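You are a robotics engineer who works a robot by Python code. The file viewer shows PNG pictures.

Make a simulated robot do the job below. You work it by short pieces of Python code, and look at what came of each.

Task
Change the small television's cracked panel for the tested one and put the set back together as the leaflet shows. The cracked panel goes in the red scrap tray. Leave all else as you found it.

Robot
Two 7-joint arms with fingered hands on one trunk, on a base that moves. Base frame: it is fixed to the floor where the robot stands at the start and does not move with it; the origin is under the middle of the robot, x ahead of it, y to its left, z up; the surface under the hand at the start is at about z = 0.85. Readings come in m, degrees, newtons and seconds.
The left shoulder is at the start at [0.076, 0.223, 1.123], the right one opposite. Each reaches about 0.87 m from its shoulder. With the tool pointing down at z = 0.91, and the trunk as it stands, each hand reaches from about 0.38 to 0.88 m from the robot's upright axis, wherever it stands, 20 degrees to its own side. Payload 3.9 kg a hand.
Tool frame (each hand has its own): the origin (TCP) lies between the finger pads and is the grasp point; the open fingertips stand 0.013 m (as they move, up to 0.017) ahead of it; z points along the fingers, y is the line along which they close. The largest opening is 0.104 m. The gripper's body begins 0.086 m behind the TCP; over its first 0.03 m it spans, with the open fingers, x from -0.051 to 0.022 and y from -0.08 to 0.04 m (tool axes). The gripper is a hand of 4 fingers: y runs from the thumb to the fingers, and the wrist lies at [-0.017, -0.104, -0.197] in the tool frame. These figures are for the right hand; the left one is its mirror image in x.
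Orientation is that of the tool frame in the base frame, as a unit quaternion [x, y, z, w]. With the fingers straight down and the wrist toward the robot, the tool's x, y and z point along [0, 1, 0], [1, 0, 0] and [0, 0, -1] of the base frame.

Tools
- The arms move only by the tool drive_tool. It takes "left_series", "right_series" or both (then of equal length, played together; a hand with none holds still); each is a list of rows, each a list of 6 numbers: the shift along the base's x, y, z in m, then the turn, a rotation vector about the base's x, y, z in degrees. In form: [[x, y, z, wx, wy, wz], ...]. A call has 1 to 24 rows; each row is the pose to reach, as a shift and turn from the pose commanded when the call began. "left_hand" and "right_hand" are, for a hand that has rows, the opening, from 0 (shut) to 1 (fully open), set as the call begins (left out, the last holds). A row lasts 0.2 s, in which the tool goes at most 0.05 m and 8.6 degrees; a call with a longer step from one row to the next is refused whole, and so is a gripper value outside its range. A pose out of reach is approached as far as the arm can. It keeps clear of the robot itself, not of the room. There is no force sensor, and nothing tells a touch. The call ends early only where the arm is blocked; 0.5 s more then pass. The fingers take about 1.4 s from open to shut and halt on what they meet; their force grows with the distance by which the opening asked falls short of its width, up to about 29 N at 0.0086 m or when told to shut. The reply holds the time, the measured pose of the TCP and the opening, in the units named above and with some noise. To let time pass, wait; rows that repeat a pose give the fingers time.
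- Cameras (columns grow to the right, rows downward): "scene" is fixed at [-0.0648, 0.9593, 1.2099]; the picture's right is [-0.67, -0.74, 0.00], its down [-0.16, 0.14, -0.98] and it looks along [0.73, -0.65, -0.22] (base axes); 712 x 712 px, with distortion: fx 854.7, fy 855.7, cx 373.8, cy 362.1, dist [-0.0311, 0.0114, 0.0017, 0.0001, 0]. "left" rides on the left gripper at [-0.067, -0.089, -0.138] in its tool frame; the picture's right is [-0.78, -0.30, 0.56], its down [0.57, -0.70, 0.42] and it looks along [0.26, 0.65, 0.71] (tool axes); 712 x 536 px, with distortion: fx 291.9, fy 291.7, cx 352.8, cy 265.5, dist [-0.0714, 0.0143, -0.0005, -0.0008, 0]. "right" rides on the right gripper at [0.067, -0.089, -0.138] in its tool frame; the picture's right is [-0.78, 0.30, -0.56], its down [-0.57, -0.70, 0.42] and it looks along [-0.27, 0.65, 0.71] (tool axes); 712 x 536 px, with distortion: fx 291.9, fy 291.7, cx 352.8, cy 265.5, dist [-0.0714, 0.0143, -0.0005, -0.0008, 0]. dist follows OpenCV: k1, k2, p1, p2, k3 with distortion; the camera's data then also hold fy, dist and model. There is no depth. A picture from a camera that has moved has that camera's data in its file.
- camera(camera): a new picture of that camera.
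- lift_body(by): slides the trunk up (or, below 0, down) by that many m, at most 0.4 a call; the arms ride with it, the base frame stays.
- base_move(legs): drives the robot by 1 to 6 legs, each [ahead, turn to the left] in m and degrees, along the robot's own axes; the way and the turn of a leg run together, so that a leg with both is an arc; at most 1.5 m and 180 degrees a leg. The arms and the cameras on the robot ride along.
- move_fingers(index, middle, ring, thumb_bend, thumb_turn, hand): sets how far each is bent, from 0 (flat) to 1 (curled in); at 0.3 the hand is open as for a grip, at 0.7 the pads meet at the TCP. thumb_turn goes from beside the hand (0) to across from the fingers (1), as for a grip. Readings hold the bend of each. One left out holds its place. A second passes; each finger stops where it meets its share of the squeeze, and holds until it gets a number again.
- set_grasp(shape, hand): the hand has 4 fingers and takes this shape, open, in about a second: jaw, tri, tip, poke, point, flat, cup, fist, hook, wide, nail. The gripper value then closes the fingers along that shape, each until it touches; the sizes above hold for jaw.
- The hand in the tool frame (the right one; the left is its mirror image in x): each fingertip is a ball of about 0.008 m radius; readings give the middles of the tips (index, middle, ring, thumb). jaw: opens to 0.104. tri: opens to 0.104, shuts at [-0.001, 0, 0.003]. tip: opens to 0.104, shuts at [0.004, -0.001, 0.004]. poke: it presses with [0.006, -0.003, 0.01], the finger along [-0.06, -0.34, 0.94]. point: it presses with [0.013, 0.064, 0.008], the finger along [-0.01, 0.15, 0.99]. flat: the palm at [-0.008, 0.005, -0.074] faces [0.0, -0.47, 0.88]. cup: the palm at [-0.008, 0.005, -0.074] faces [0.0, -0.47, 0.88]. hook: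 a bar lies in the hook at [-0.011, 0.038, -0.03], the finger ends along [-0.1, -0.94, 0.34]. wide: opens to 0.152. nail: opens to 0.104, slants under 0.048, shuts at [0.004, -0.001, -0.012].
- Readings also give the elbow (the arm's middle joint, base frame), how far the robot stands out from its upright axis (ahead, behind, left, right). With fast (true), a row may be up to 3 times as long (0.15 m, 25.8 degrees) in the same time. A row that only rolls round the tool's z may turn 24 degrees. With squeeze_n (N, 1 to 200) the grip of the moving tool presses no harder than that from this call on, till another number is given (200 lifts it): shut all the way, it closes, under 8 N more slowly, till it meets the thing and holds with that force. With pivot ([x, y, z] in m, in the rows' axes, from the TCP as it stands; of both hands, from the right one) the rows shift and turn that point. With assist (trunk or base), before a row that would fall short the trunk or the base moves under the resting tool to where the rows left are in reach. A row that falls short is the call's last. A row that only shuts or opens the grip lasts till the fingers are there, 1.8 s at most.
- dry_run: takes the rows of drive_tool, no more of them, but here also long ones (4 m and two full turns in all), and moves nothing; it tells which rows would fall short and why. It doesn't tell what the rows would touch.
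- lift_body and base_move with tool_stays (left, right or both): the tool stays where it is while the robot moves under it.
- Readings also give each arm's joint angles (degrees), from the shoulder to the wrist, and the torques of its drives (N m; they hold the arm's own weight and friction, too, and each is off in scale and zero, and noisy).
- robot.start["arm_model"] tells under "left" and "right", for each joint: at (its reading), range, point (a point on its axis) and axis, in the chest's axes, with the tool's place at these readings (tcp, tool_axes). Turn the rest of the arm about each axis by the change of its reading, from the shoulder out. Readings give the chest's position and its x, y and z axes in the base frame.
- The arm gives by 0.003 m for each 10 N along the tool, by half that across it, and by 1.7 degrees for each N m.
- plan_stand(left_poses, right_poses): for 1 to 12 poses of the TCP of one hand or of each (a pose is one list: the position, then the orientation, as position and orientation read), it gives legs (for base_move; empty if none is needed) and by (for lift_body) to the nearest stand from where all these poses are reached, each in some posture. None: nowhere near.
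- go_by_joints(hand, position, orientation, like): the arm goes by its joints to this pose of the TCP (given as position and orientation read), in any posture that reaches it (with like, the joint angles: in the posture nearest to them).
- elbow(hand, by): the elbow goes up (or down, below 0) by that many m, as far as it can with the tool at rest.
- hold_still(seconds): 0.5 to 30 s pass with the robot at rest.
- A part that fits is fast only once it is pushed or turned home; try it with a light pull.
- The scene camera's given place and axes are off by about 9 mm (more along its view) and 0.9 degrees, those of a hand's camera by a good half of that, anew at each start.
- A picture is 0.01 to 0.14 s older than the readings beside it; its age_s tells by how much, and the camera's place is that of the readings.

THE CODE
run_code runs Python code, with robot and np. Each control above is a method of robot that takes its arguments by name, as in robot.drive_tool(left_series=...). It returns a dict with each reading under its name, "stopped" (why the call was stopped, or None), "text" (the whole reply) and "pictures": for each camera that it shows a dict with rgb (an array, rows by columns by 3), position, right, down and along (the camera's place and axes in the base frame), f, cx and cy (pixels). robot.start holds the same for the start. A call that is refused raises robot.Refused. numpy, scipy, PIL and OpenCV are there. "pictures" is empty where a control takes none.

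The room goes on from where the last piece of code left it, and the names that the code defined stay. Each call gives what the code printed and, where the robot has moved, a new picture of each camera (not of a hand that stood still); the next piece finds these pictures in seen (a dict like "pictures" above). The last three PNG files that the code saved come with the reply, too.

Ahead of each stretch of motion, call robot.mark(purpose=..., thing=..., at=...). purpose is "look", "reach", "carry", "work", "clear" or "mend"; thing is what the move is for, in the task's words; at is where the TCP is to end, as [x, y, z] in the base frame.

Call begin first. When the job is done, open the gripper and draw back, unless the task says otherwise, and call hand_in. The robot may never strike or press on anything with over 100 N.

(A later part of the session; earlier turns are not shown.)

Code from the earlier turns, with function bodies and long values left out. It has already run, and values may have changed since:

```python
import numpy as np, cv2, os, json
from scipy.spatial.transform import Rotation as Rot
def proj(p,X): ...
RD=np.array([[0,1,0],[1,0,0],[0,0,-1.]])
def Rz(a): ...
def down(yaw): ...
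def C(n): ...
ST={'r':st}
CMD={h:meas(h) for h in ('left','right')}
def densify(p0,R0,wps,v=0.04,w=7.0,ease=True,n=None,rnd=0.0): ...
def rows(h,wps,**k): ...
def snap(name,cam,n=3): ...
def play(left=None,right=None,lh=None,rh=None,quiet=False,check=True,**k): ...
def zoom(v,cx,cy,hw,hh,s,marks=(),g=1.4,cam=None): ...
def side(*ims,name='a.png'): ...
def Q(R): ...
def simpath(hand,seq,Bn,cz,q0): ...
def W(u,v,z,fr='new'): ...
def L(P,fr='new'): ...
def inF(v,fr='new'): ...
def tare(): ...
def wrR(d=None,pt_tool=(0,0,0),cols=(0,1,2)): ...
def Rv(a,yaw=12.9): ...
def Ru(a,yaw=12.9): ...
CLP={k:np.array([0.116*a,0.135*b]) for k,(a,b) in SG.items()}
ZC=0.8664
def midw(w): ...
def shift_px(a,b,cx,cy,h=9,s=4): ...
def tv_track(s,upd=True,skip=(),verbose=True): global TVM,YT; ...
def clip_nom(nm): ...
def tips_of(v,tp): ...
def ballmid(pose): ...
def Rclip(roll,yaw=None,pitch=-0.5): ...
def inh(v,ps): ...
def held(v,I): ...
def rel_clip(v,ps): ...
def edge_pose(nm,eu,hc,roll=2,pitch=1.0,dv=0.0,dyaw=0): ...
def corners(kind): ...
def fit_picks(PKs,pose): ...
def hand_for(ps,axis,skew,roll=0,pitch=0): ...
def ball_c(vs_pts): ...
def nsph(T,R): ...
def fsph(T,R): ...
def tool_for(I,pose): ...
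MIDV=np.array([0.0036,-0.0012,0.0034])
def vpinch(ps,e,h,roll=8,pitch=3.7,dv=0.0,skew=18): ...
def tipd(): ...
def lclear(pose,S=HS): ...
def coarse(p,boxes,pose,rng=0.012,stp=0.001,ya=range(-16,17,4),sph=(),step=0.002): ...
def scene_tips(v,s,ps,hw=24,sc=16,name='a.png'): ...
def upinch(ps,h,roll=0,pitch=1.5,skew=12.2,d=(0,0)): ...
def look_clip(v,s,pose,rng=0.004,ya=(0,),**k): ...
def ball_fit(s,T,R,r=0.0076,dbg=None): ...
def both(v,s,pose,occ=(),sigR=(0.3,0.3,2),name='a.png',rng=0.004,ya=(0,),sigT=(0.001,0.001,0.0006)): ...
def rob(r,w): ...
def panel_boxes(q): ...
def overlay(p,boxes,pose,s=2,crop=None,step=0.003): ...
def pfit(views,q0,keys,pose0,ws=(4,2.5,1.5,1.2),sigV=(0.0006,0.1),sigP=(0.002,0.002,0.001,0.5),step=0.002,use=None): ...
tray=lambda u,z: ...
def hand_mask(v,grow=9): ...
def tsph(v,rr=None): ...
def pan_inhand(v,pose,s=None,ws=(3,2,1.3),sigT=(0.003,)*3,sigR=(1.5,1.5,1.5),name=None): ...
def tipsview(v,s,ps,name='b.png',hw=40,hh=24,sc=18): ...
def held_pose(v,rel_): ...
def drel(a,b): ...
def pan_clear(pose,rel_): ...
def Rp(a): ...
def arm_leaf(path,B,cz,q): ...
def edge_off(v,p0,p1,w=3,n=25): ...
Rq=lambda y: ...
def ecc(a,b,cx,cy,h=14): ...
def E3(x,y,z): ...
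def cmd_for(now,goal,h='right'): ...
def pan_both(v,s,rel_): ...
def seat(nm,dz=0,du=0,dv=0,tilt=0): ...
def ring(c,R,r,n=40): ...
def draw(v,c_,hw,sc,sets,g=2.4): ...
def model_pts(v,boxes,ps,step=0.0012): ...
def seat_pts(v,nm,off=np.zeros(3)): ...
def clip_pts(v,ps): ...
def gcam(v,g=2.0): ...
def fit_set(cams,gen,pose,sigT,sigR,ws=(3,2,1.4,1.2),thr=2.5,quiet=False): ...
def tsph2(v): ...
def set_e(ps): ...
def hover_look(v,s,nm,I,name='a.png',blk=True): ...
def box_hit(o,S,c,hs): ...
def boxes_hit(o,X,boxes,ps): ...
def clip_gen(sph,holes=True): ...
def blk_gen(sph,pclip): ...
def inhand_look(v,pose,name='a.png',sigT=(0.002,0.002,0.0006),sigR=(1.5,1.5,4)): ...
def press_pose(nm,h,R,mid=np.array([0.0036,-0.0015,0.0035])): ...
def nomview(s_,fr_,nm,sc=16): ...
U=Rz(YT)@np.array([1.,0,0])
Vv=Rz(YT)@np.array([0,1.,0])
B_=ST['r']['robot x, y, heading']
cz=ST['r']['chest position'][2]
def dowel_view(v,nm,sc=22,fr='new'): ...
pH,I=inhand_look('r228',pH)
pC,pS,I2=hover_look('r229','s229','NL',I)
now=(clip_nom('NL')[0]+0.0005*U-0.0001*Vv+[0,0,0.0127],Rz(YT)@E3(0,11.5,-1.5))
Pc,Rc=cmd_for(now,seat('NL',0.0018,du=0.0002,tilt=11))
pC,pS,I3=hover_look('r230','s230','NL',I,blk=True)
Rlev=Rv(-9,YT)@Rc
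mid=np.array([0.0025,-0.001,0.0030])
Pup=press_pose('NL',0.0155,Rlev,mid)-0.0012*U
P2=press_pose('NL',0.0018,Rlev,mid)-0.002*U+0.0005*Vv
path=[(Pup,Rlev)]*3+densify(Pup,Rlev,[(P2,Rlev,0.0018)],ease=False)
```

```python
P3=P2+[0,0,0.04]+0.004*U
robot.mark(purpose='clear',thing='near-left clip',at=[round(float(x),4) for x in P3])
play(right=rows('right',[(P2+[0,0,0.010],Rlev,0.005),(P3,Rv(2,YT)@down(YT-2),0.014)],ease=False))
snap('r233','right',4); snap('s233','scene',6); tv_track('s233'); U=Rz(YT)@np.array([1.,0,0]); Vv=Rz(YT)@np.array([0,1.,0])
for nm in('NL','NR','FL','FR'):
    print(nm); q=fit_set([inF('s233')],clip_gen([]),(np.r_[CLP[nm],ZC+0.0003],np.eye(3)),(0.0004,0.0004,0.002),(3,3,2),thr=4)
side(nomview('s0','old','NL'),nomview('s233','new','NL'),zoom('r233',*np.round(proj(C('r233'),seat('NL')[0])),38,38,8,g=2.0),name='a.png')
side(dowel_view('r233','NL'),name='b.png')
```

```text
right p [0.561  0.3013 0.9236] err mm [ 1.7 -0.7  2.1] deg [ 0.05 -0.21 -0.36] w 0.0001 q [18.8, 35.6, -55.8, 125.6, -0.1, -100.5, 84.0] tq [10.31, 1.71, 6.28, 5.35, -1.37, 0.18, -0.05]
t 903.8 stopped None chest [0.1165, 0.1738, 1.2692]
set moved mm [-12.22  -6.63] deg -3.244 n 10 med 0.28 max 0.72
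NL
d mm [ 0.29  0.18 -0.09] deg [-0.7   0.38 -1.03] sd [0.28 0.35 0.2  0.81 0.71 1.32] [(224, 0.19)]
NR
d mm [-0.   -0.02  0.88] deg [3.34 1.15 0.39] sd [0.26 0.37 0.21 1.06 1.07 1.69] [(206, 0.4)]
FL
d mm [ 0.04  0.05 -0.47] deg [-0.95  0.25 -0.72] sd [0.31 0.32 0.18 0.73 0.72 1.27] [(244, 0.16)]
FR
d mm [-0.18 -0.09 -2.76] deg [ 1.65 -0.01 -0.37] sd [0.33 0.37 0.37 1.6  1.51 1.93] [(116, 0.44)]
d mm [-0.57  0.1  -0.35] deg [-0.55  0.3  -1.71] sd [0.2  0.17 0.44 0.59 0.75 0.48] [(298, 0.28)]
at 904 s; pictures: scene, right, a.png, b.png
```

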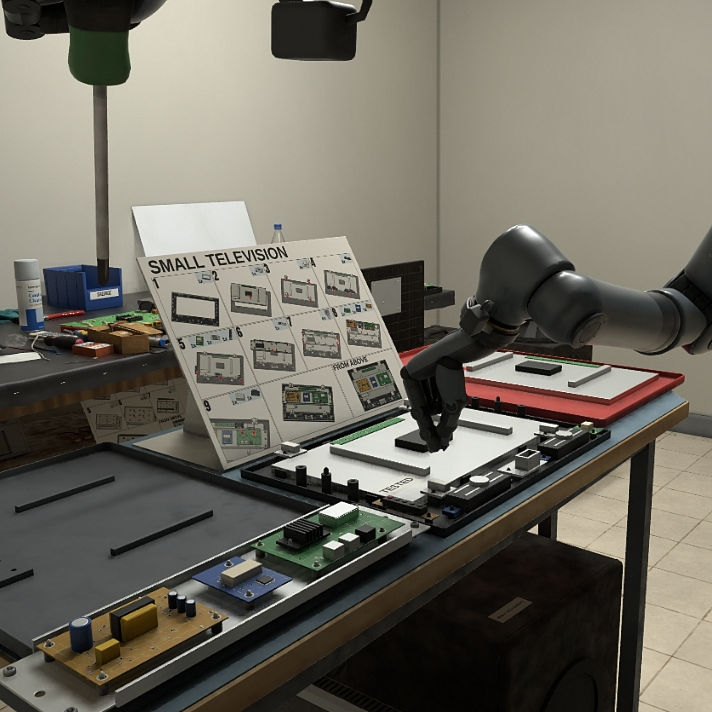

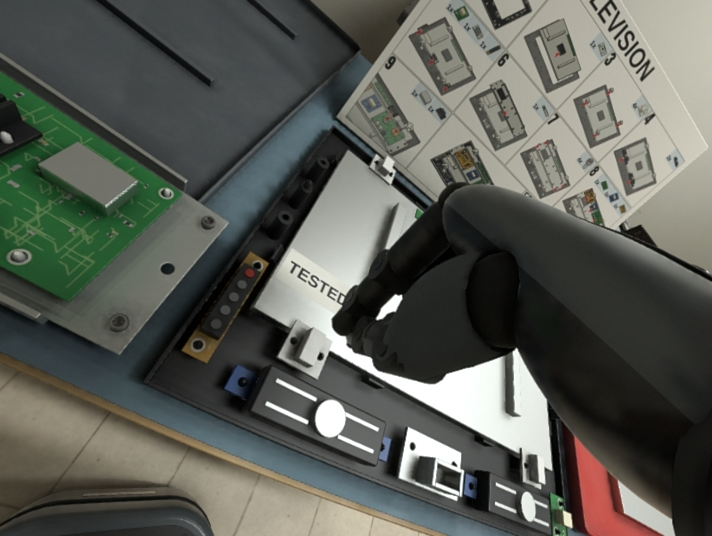

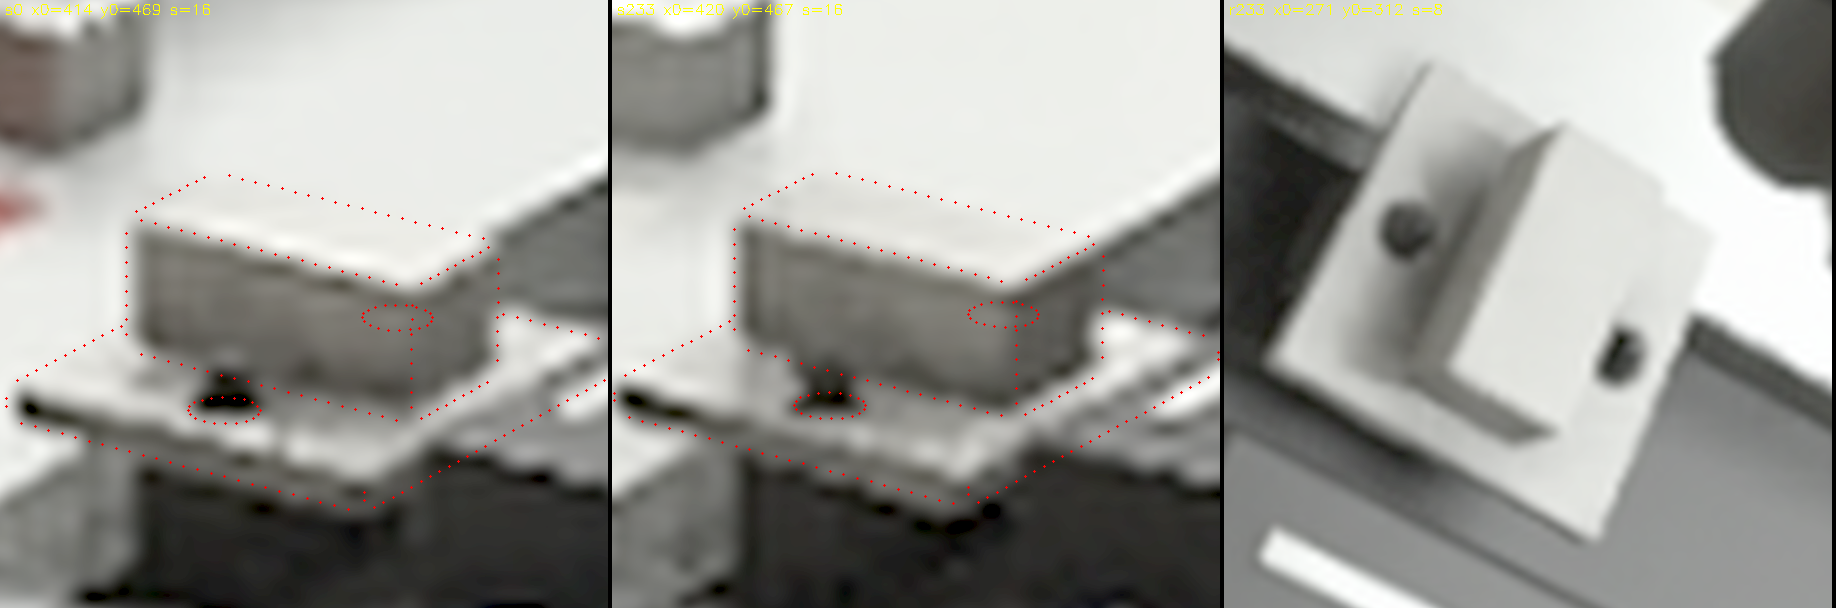

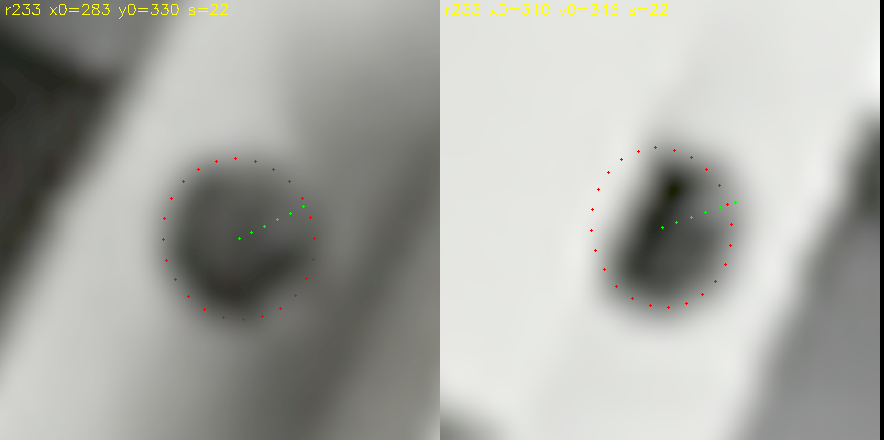

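```python
pNL=(clip_nom('NL')[0]+0.0003*U,Rz(YT-1.2))
Pv,Rvv=vpinch(pNL,0.008,0.0086,roll=6,pitch=2.5)
robot.mark(purpose='work',thing='near-left clip',at=[round(float(x),4) for x in Pv])
wps=[(Pv+[0,0,0.022],Rvv),(Pv+[0,0,0.005],Rvv,0.006),(Pv,Rvv,0.003)]
path=rows('right',wps,v=0.03,w=8.4,rnd=0.8); print(len(path),simpath('right',[CMD['right']]+[w[:2] for w in wps],B_,cz,ST['r']['right_joint angles']))
play(right=path,rh=0.18,squeeze_n=1.5)
snap('r234','right',3); snap('s234','scene',4); tare()
pS,tt=both('r234','s234',pNL); print(tipd())
```

```text
15 (13, [[17, 34, -55, 125, -2, -100, 82], [24, 64, -59, 128, 32, -42, 22], [23, 62, -60, 126, 30, -41, 21], [22, 62, -60, 125, 29, -40, 21]])
right p [0.5689 0.3058 0.879 ] err mm [ 0.6  0.6 -0.1] deg [ 0.21 -0.24 -0.44] w 0.0194 q [25.0, 63.3, -63.1, 125.4, 27.4, -38.8, 25.1] tq [10.59, 5.33, 6.66, 3.7, -0.96, 0.45, -0.03]
t 907.3 stopped None chest [0.1164, 0.1738, 1.2688]
hand shift mm [ 0.3 -0.5 -0.1] tips seen [0.5 0.1 0.5] 20 0.29 | clip [-0.1153  0.1353  0.8666] yaw -2.0
tips in clip frame mm [[10.8, 18.3, 9.8], [8.0, -16.4, 7.5]]
34.9
at 907 s; pictures: scene, right, b.png, a.png
```

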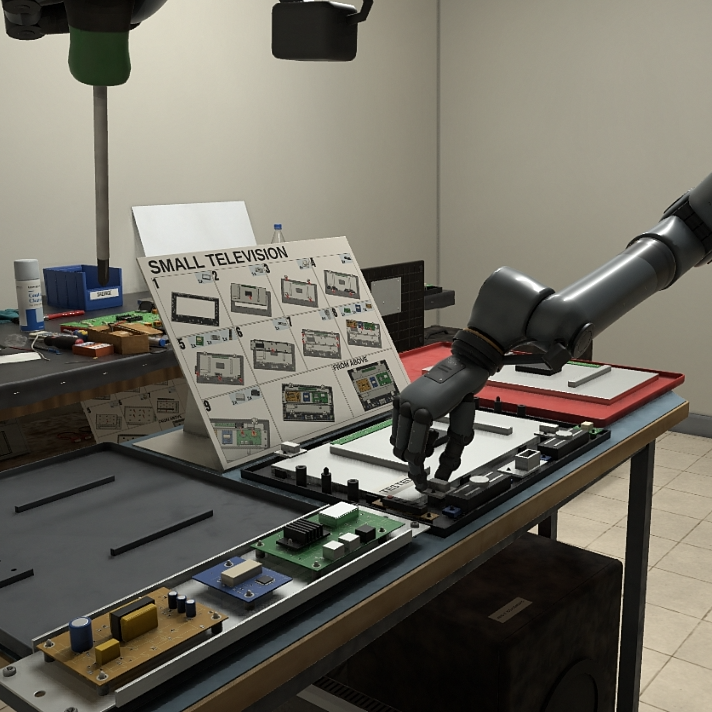

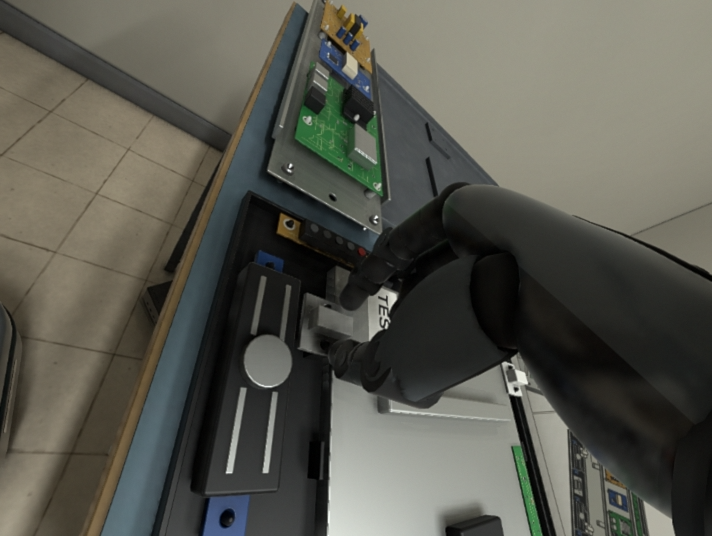

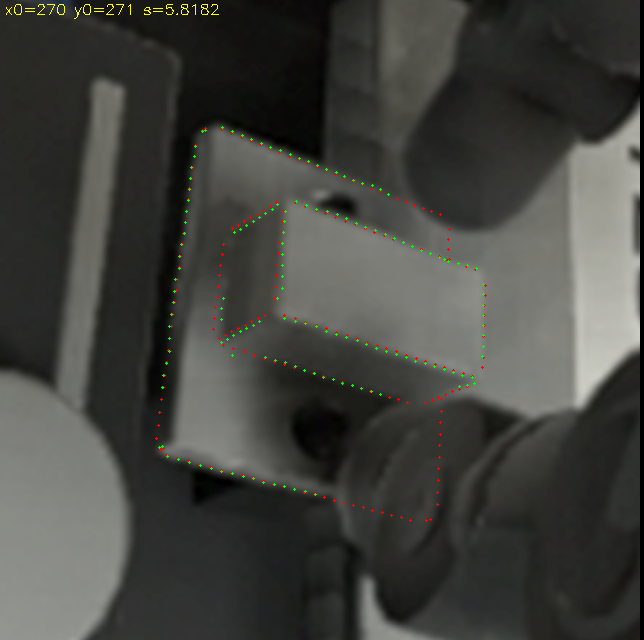

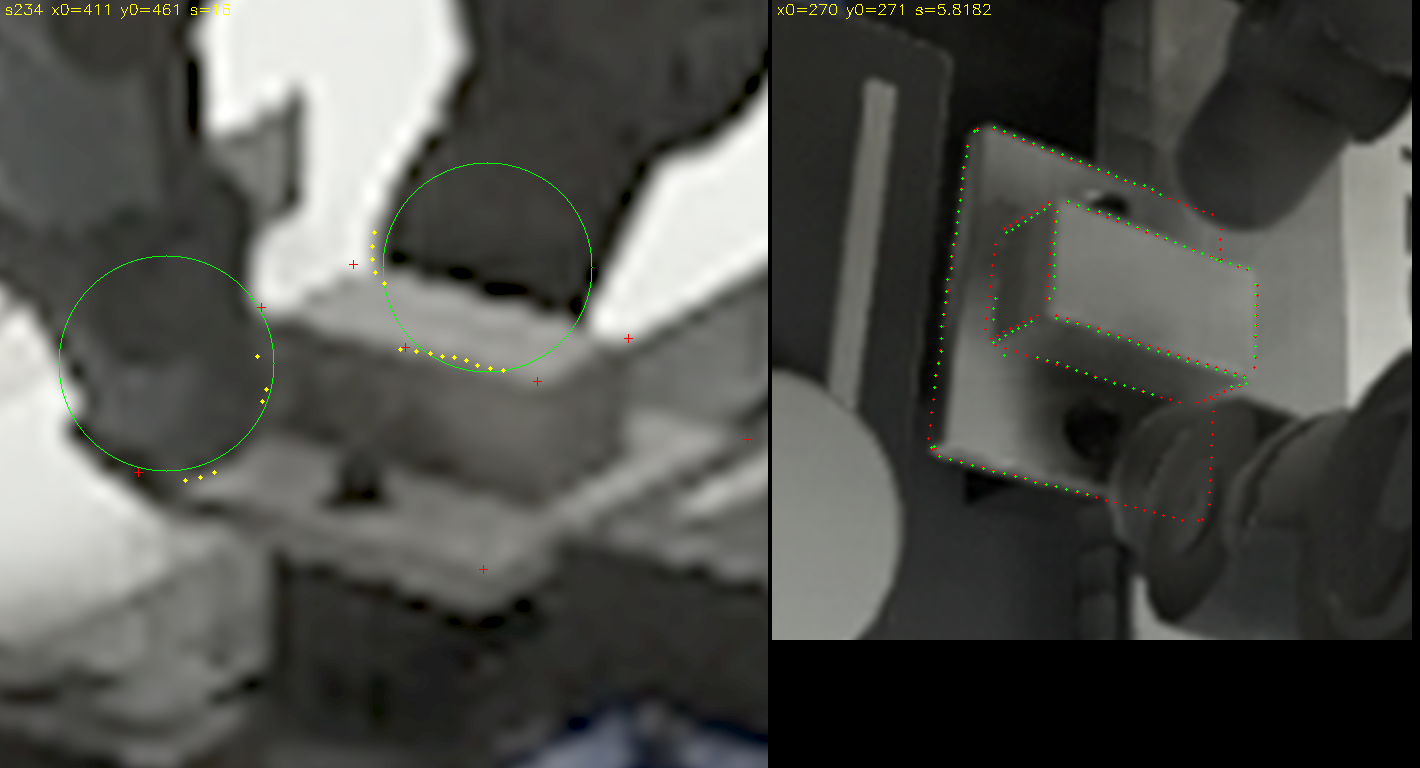

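```python
c0=CMD['right'][0]+CMD['right'][1]@MIDV; Rvv2=Ru(-3.2,YT)@Rvv; Pv2=c0-0.001*U+[0,0,0.0005]-Rvv2@MIDV
play(right=[(Pv2,Rvv2)],quiet=True)
play(right=[(Pv2,Rvv2)]*2,rh=0.0,squeeze_n=2)
snap('r235','right',3); snap('s235','scene',4); tare()
pS,tt=both('r235','s235',pNL); print(tipd())
```

```text
right p [0.5697 0.3058 0.8797] err mm [2.4 0.5 0.1] deg [0.11 0.21 0.09] w 0.0123 q [27.6, 62.8, -64.3, 125.6, 29.4, -42.7, 24.2] tq [10.01, 5.98, 7.27, 3.53, -1.12, 0.31, 0.0]
t 909.1 stopped None chest [0.1164, 0.1741, 1.2688]
hand shift mm [ 1.9  0.6 -1.7] tips seen [ 2.   1.7 -0.9] 31 0.21 | clip [-0.1152  0.1353  0.8666] yaw -1.1
tips in clip frame mm [[10.7, 15.4, 6.1], [9.2, -13.8, 8.9]]
29.4
at 909 s; pictures: scene, right, b.png, a.png
```

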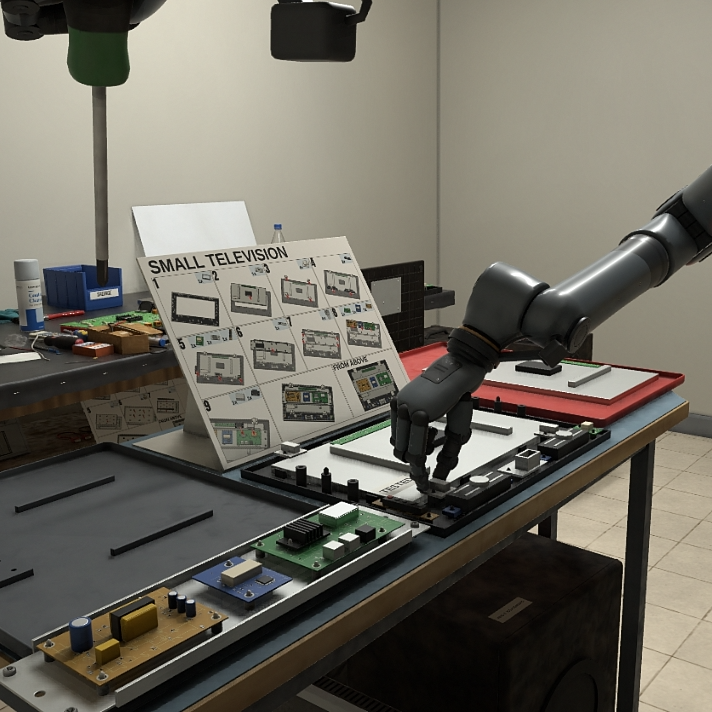

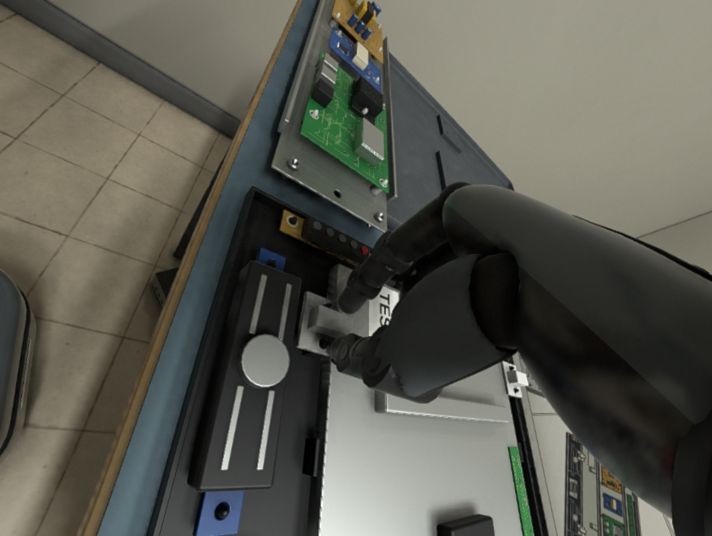

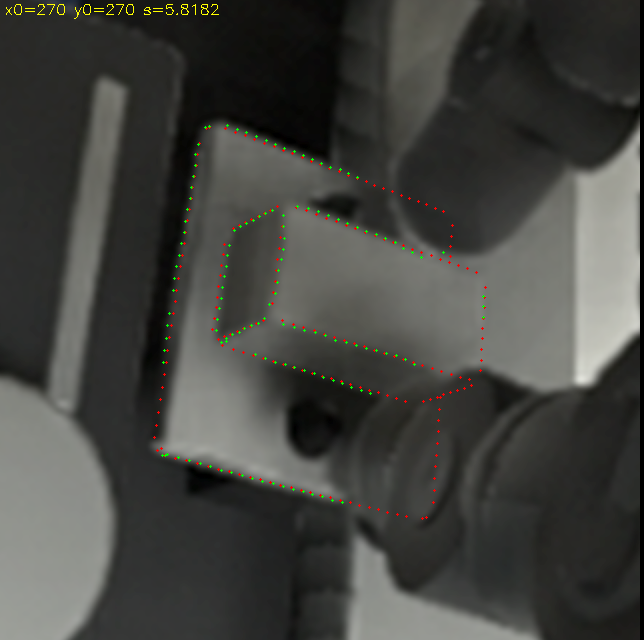

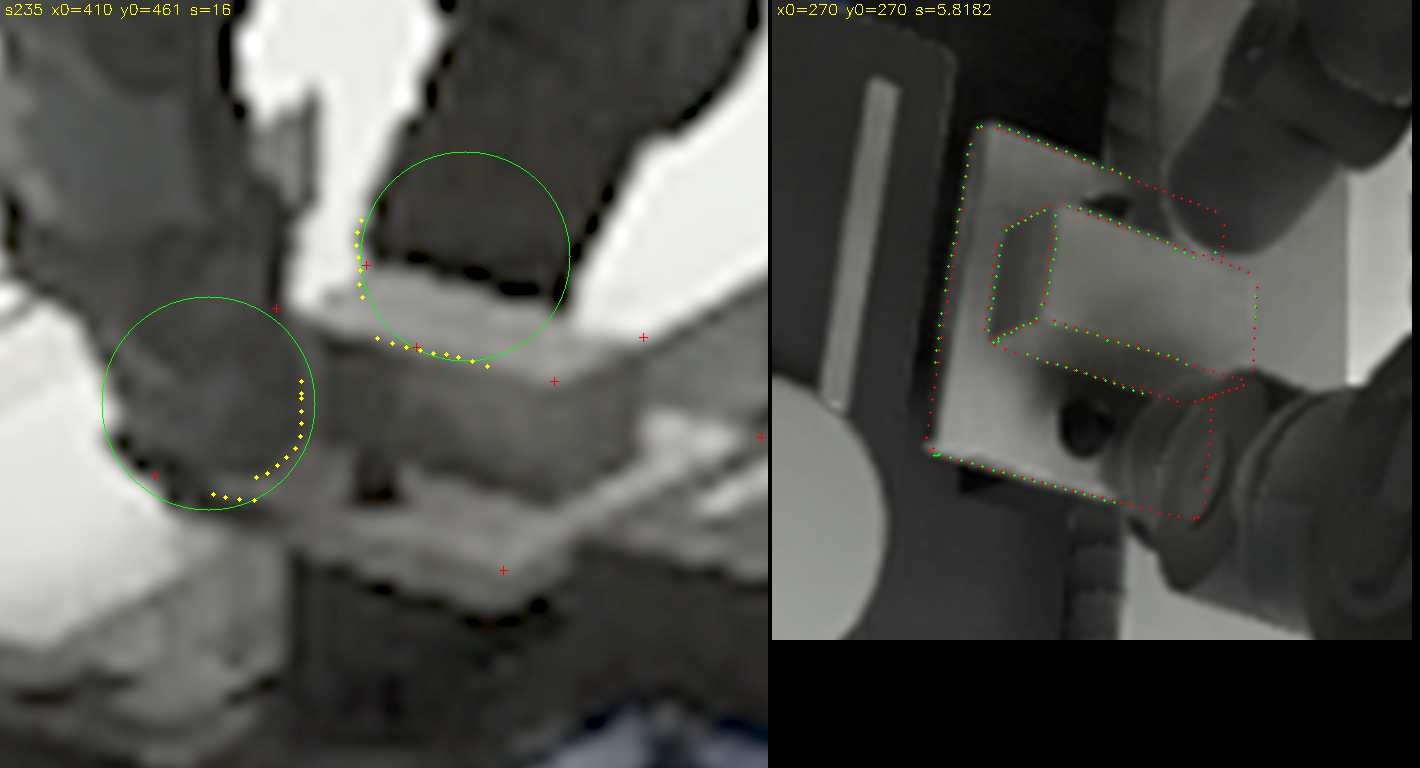

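```python
c0=Pv2+Rvv2@MIDV; Rvv3=Ru(2.0,YT)@Rvv2; Pv3=c0-0.001*U+[0,0,0.0012]-Rvv3@MIDV
play(right=rows('right',[(Pv3,Rvv3)],n=3,ease=False)+[(Pv3,Rvv3)]*2)
snap('r236','right',3); snap('s236','scene',4); tare()
pS,tt=both('r236','s236',pNL); print(tipd())
```

```text
right p [0.5678 0.3057 0.8804] err mm [ 1.4  0.7 -0.4] deg [ 0.23  0.05 -0.14] w 0.0113 q [26.1, 63.4, -63.6, 125.9, 28.6, -40.4, 24.6] tq [10.32, 5.2, 7.34, 3.91, -1.16, 0.82, -0.03]
t 910.3 stopped None chest [0.1166, 0.1738, 1.2688]
hand shift mm [ 1.6  0.5 -1.1] tips seen [ 1.7  1.3 -0.5] 32 0.09 | clip [-0.1152  0.1353  0.8667] yaw -0.9
tips in clip frame mm [[8.6, 13.1, 9.2], [9.8, -12.9, 9.3]]
26.0
at 910 s; pictures: scene, b.png, a.png
```

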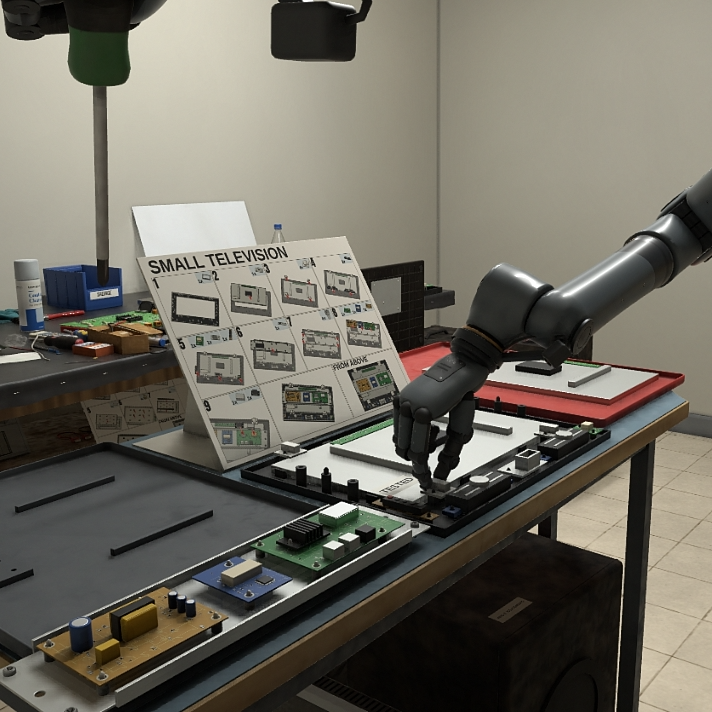

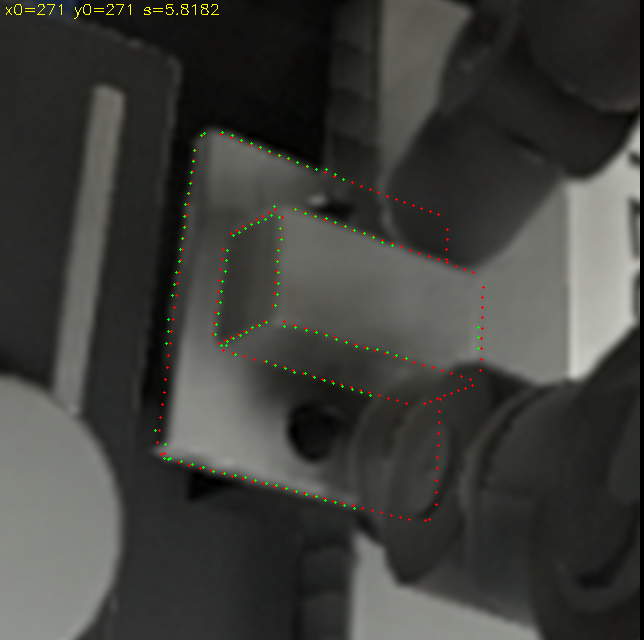

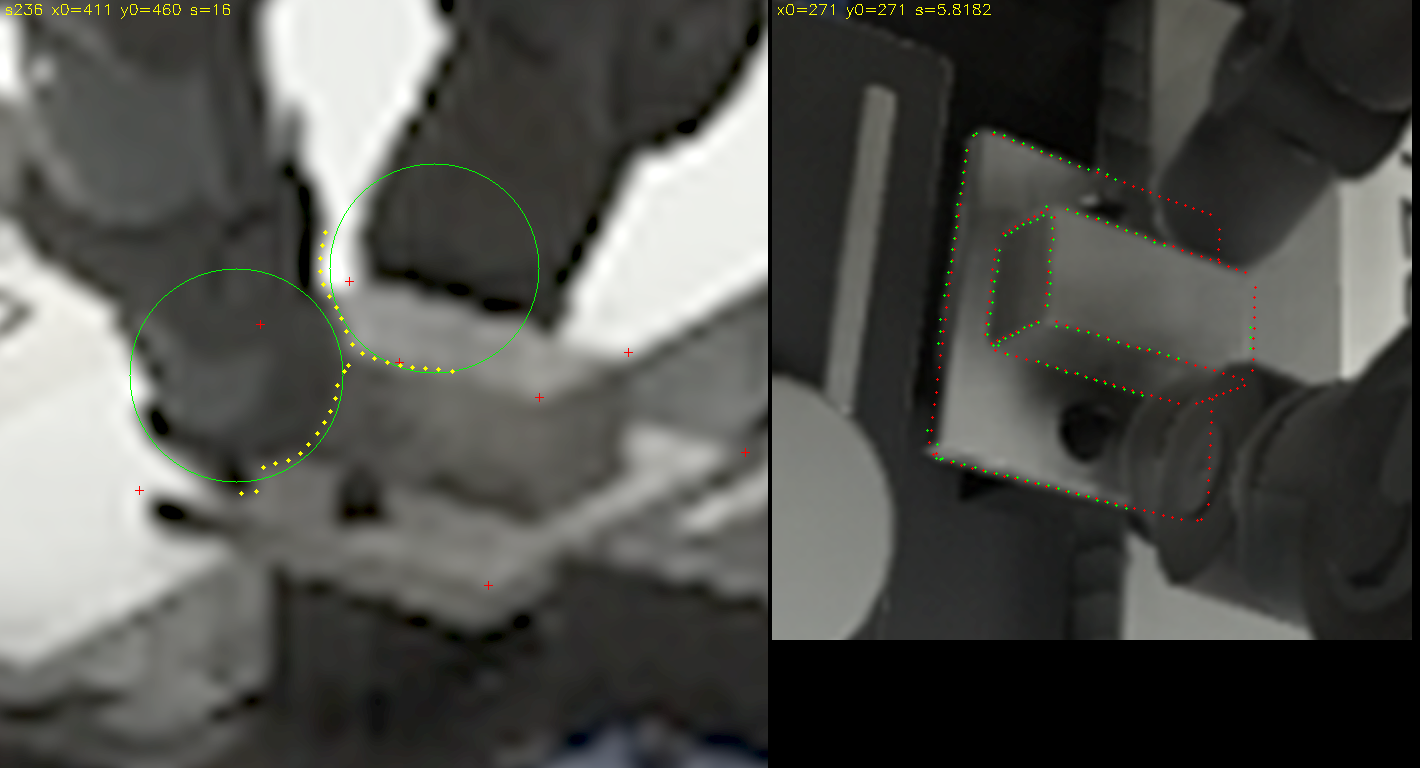

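```python
play(right=rows('right',[(Pv3+[0,0,0.0036],Rvv3)],n=4,ease=False))
print(tipd(),np.round(wrR(),1)); snap('r237','right',3); snap('s237','scene',5)
side(nomview('s233','new','NL'),nomview('s236','new','NL'),nomview('s237','new','NL'),name='a.png')
side(zoom('r236',330,330,40,40,9,g=2.0),zoom('r237',330,330,40,40,9,g=2.0),name='b.png')
```

```text
right p [0.567  0.3049 0.8845] err mm [ 0.6 -0.1  0.1] deg [ 0.24  0.16 -0.14] w 0.0102 q [26.2, 63.8, -63.4, 126.5, 28.7, -40.7, 24.8] tq [11.11, 6.13, 7.4, 4.27, -1.06, 0.48, 0.0]
t 911.4 stopped None chest [0.1165, 0.1739, 1.2688]
24.7 [ 1.3  3.8 -3.1  0.   0.   0. ]
at 911 s; pictures: scene, a.png, b.png
```

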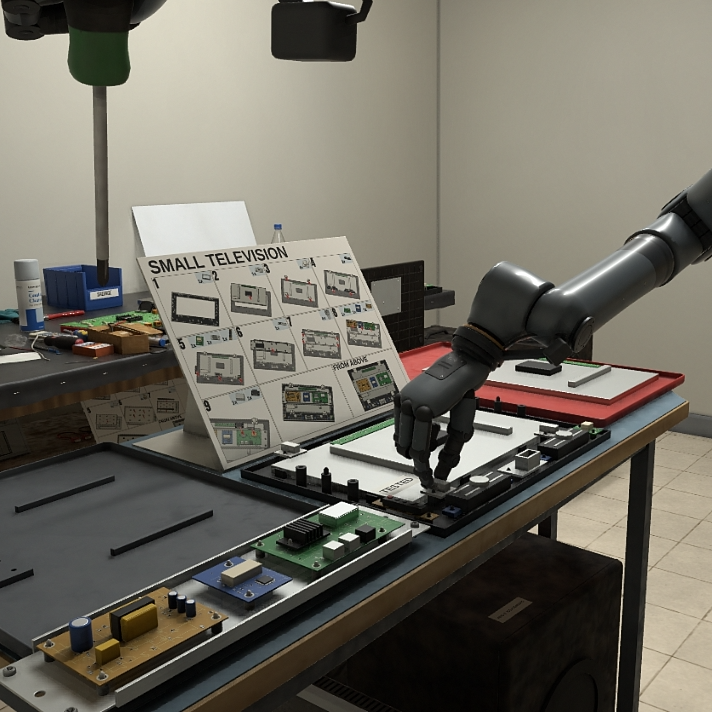

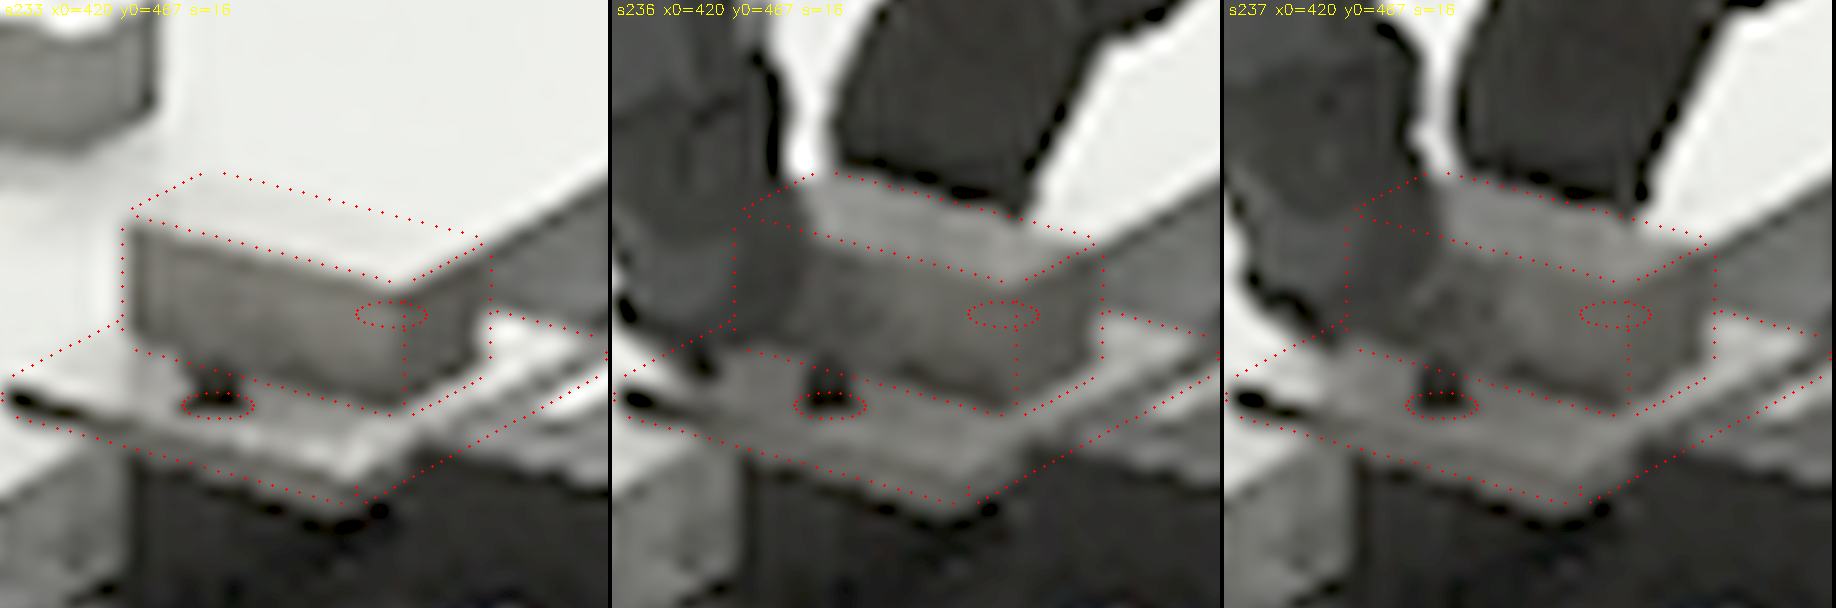

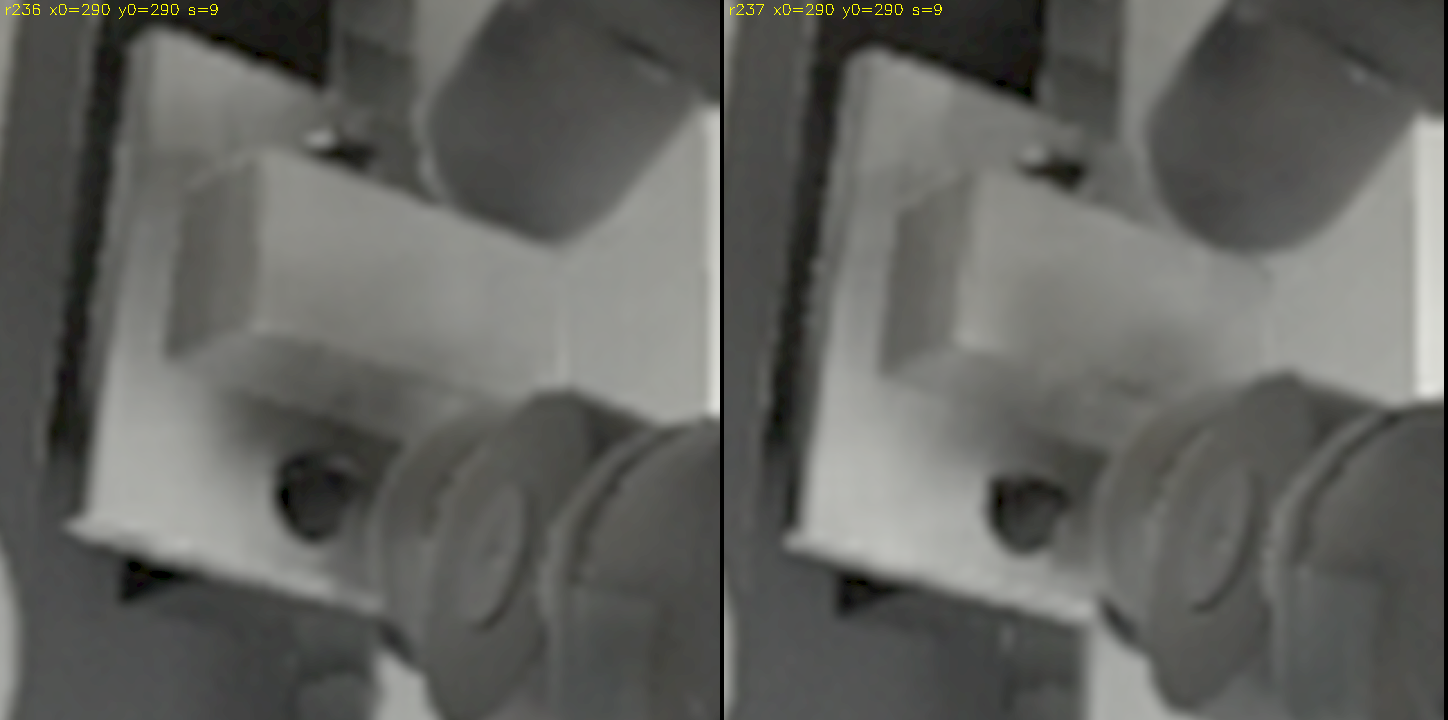

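```python
Rvn=Rz(1.0)@Rvv3; c0=Pv3+Rvv3@MIDV-0.27*Vv-0.0012*U+[0,0,-0.0013]; Pvn=c0-Rvn@MIDV
robot.mark(purpose='work',thing='near-right clip',at=[round(float(x),4) for x in Pvn])
p0=CMD['right'][0]
wps=[(p0+[0,0,0.006],Rvv3,0.004),(p0+[0,0,0.028]+0.004*U-0.01*Vv,Rvv3,0.015),(W(-0.09,0.0,0.918),Rvn),(Pvn+[0,0,0.028]+0.01*Vv,Rvn),(Pvn+[0,0,0.005],Rvn,0.008),(Pvn,Rvn,0.003)]
path=rows('right',wps,v=0.045,rnd=0.7); print(len(path))
play(right=path,rh=0.17,squeeze_n=2)
snap('r238','right',3); snap('s238','scene',4); tare()
pS,tt=both('r238','s238',clip_nom('NR')); print(tipd())
```

```text
15
right p [0.6107 0.0378 0.8802] err mm [ 0.2 -0.9  0.7] deg [-0.04  0.16 -0.11] w 0.0168 q [32.4, 109.7, -74.2, 128.2, 134.1, -10.9, -72.3] tq [6.67, 11.2, 6.13, 0.01, -0.48, 0.33, -0.04]
t 914.7 stopped None chest [0.1173, 0.1735, 1.2679]
hand shift mm [ 0.3 -0.2  0.6] tips seen [ 0.4 -0.   0.7] 30 0.26 | clip [-0.1159 -0.1351  0.8668] yaw 0.7
tips in clip frame mm [[6.2, 16.2, 10.3], [4.9, -17.9, 9.4]]
34.1
at 915 s; pictures: scene, right, b.png, a.png
```

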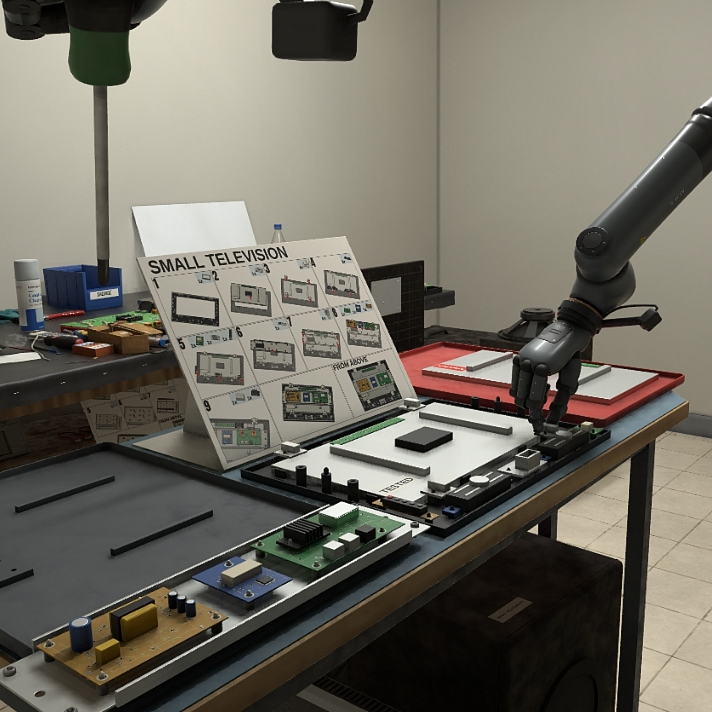

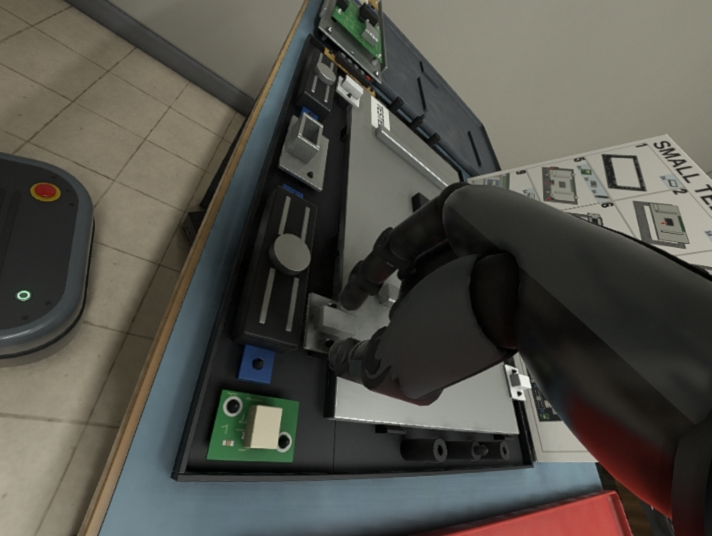

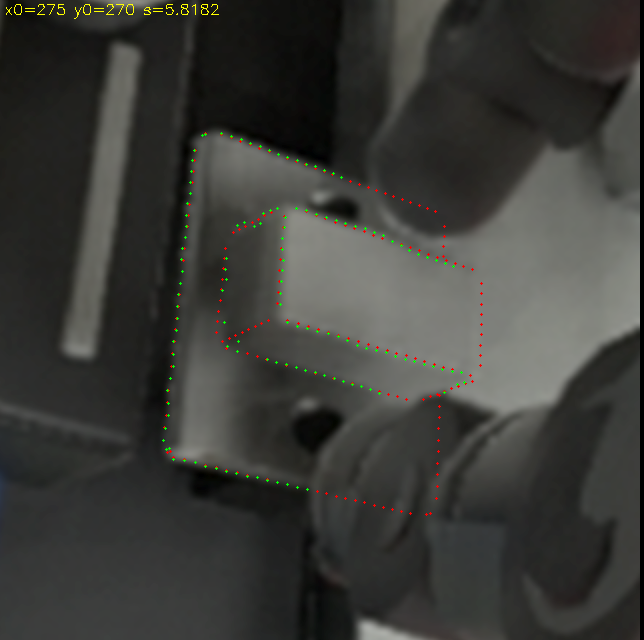

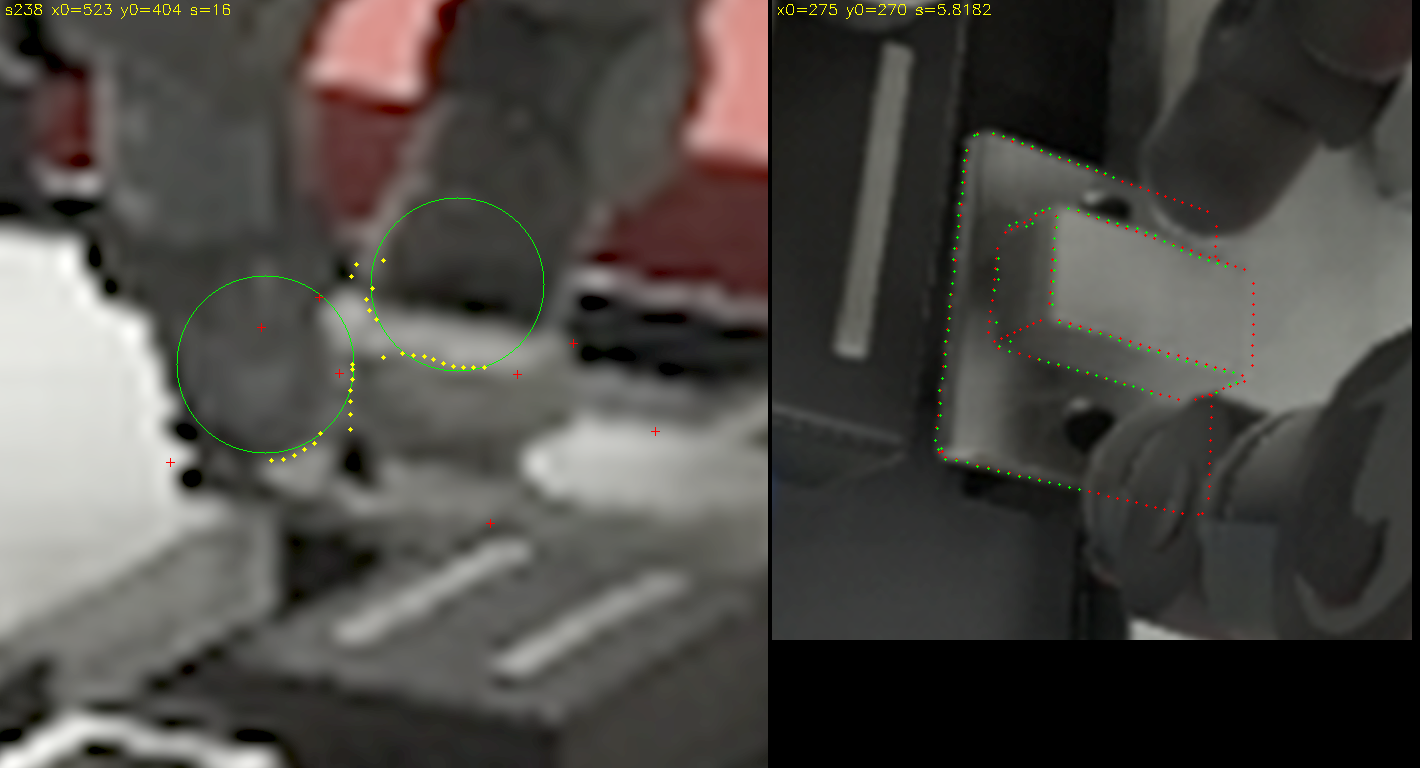

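```python
Pvn=Pvn+0.0028*U+0.0006*Vv+[0,0,-0.0008]
play(right=[(Pvn,Rvn)],quiet=True)
play(right=[(Pvn,Rvn)]*4,rh=0.0,squeeze_n=2)
snap('r239','right',3); snap('s239','scene',4); tare()
pS,tt=both('r239','s239',clip_nom('NR')); print(tipd())
```

```text
right p [0.6132 0.039  0.8795] err mm [ 0.1 -0.7  0.8] deg [-0.04  0.16 -0.11] w 0.0084 q [32.5, 109.2, -74.0, 127.7, 133.3, -11.1, -71.4] tq [6.88, 9.7, 6.05, -0.39, -0.44, 0.34, -0.01]
t 916.5 stopped None chest [0.1168, 0.1735, 1.2679]
hand shift mm [ 0.3 -0.5  0.5] tips seen [-0.4 -0.3  0.3] 19 0.08 | clip [-0.1159 -0.1352  0.8669] yaw 0.8
tips in clip frame mm [[10.2, 14.6, 9.1], [8.2, -14.5, 8.5]]
29.1
at 917 s; pictures: scene, right, b.png, a.png
```

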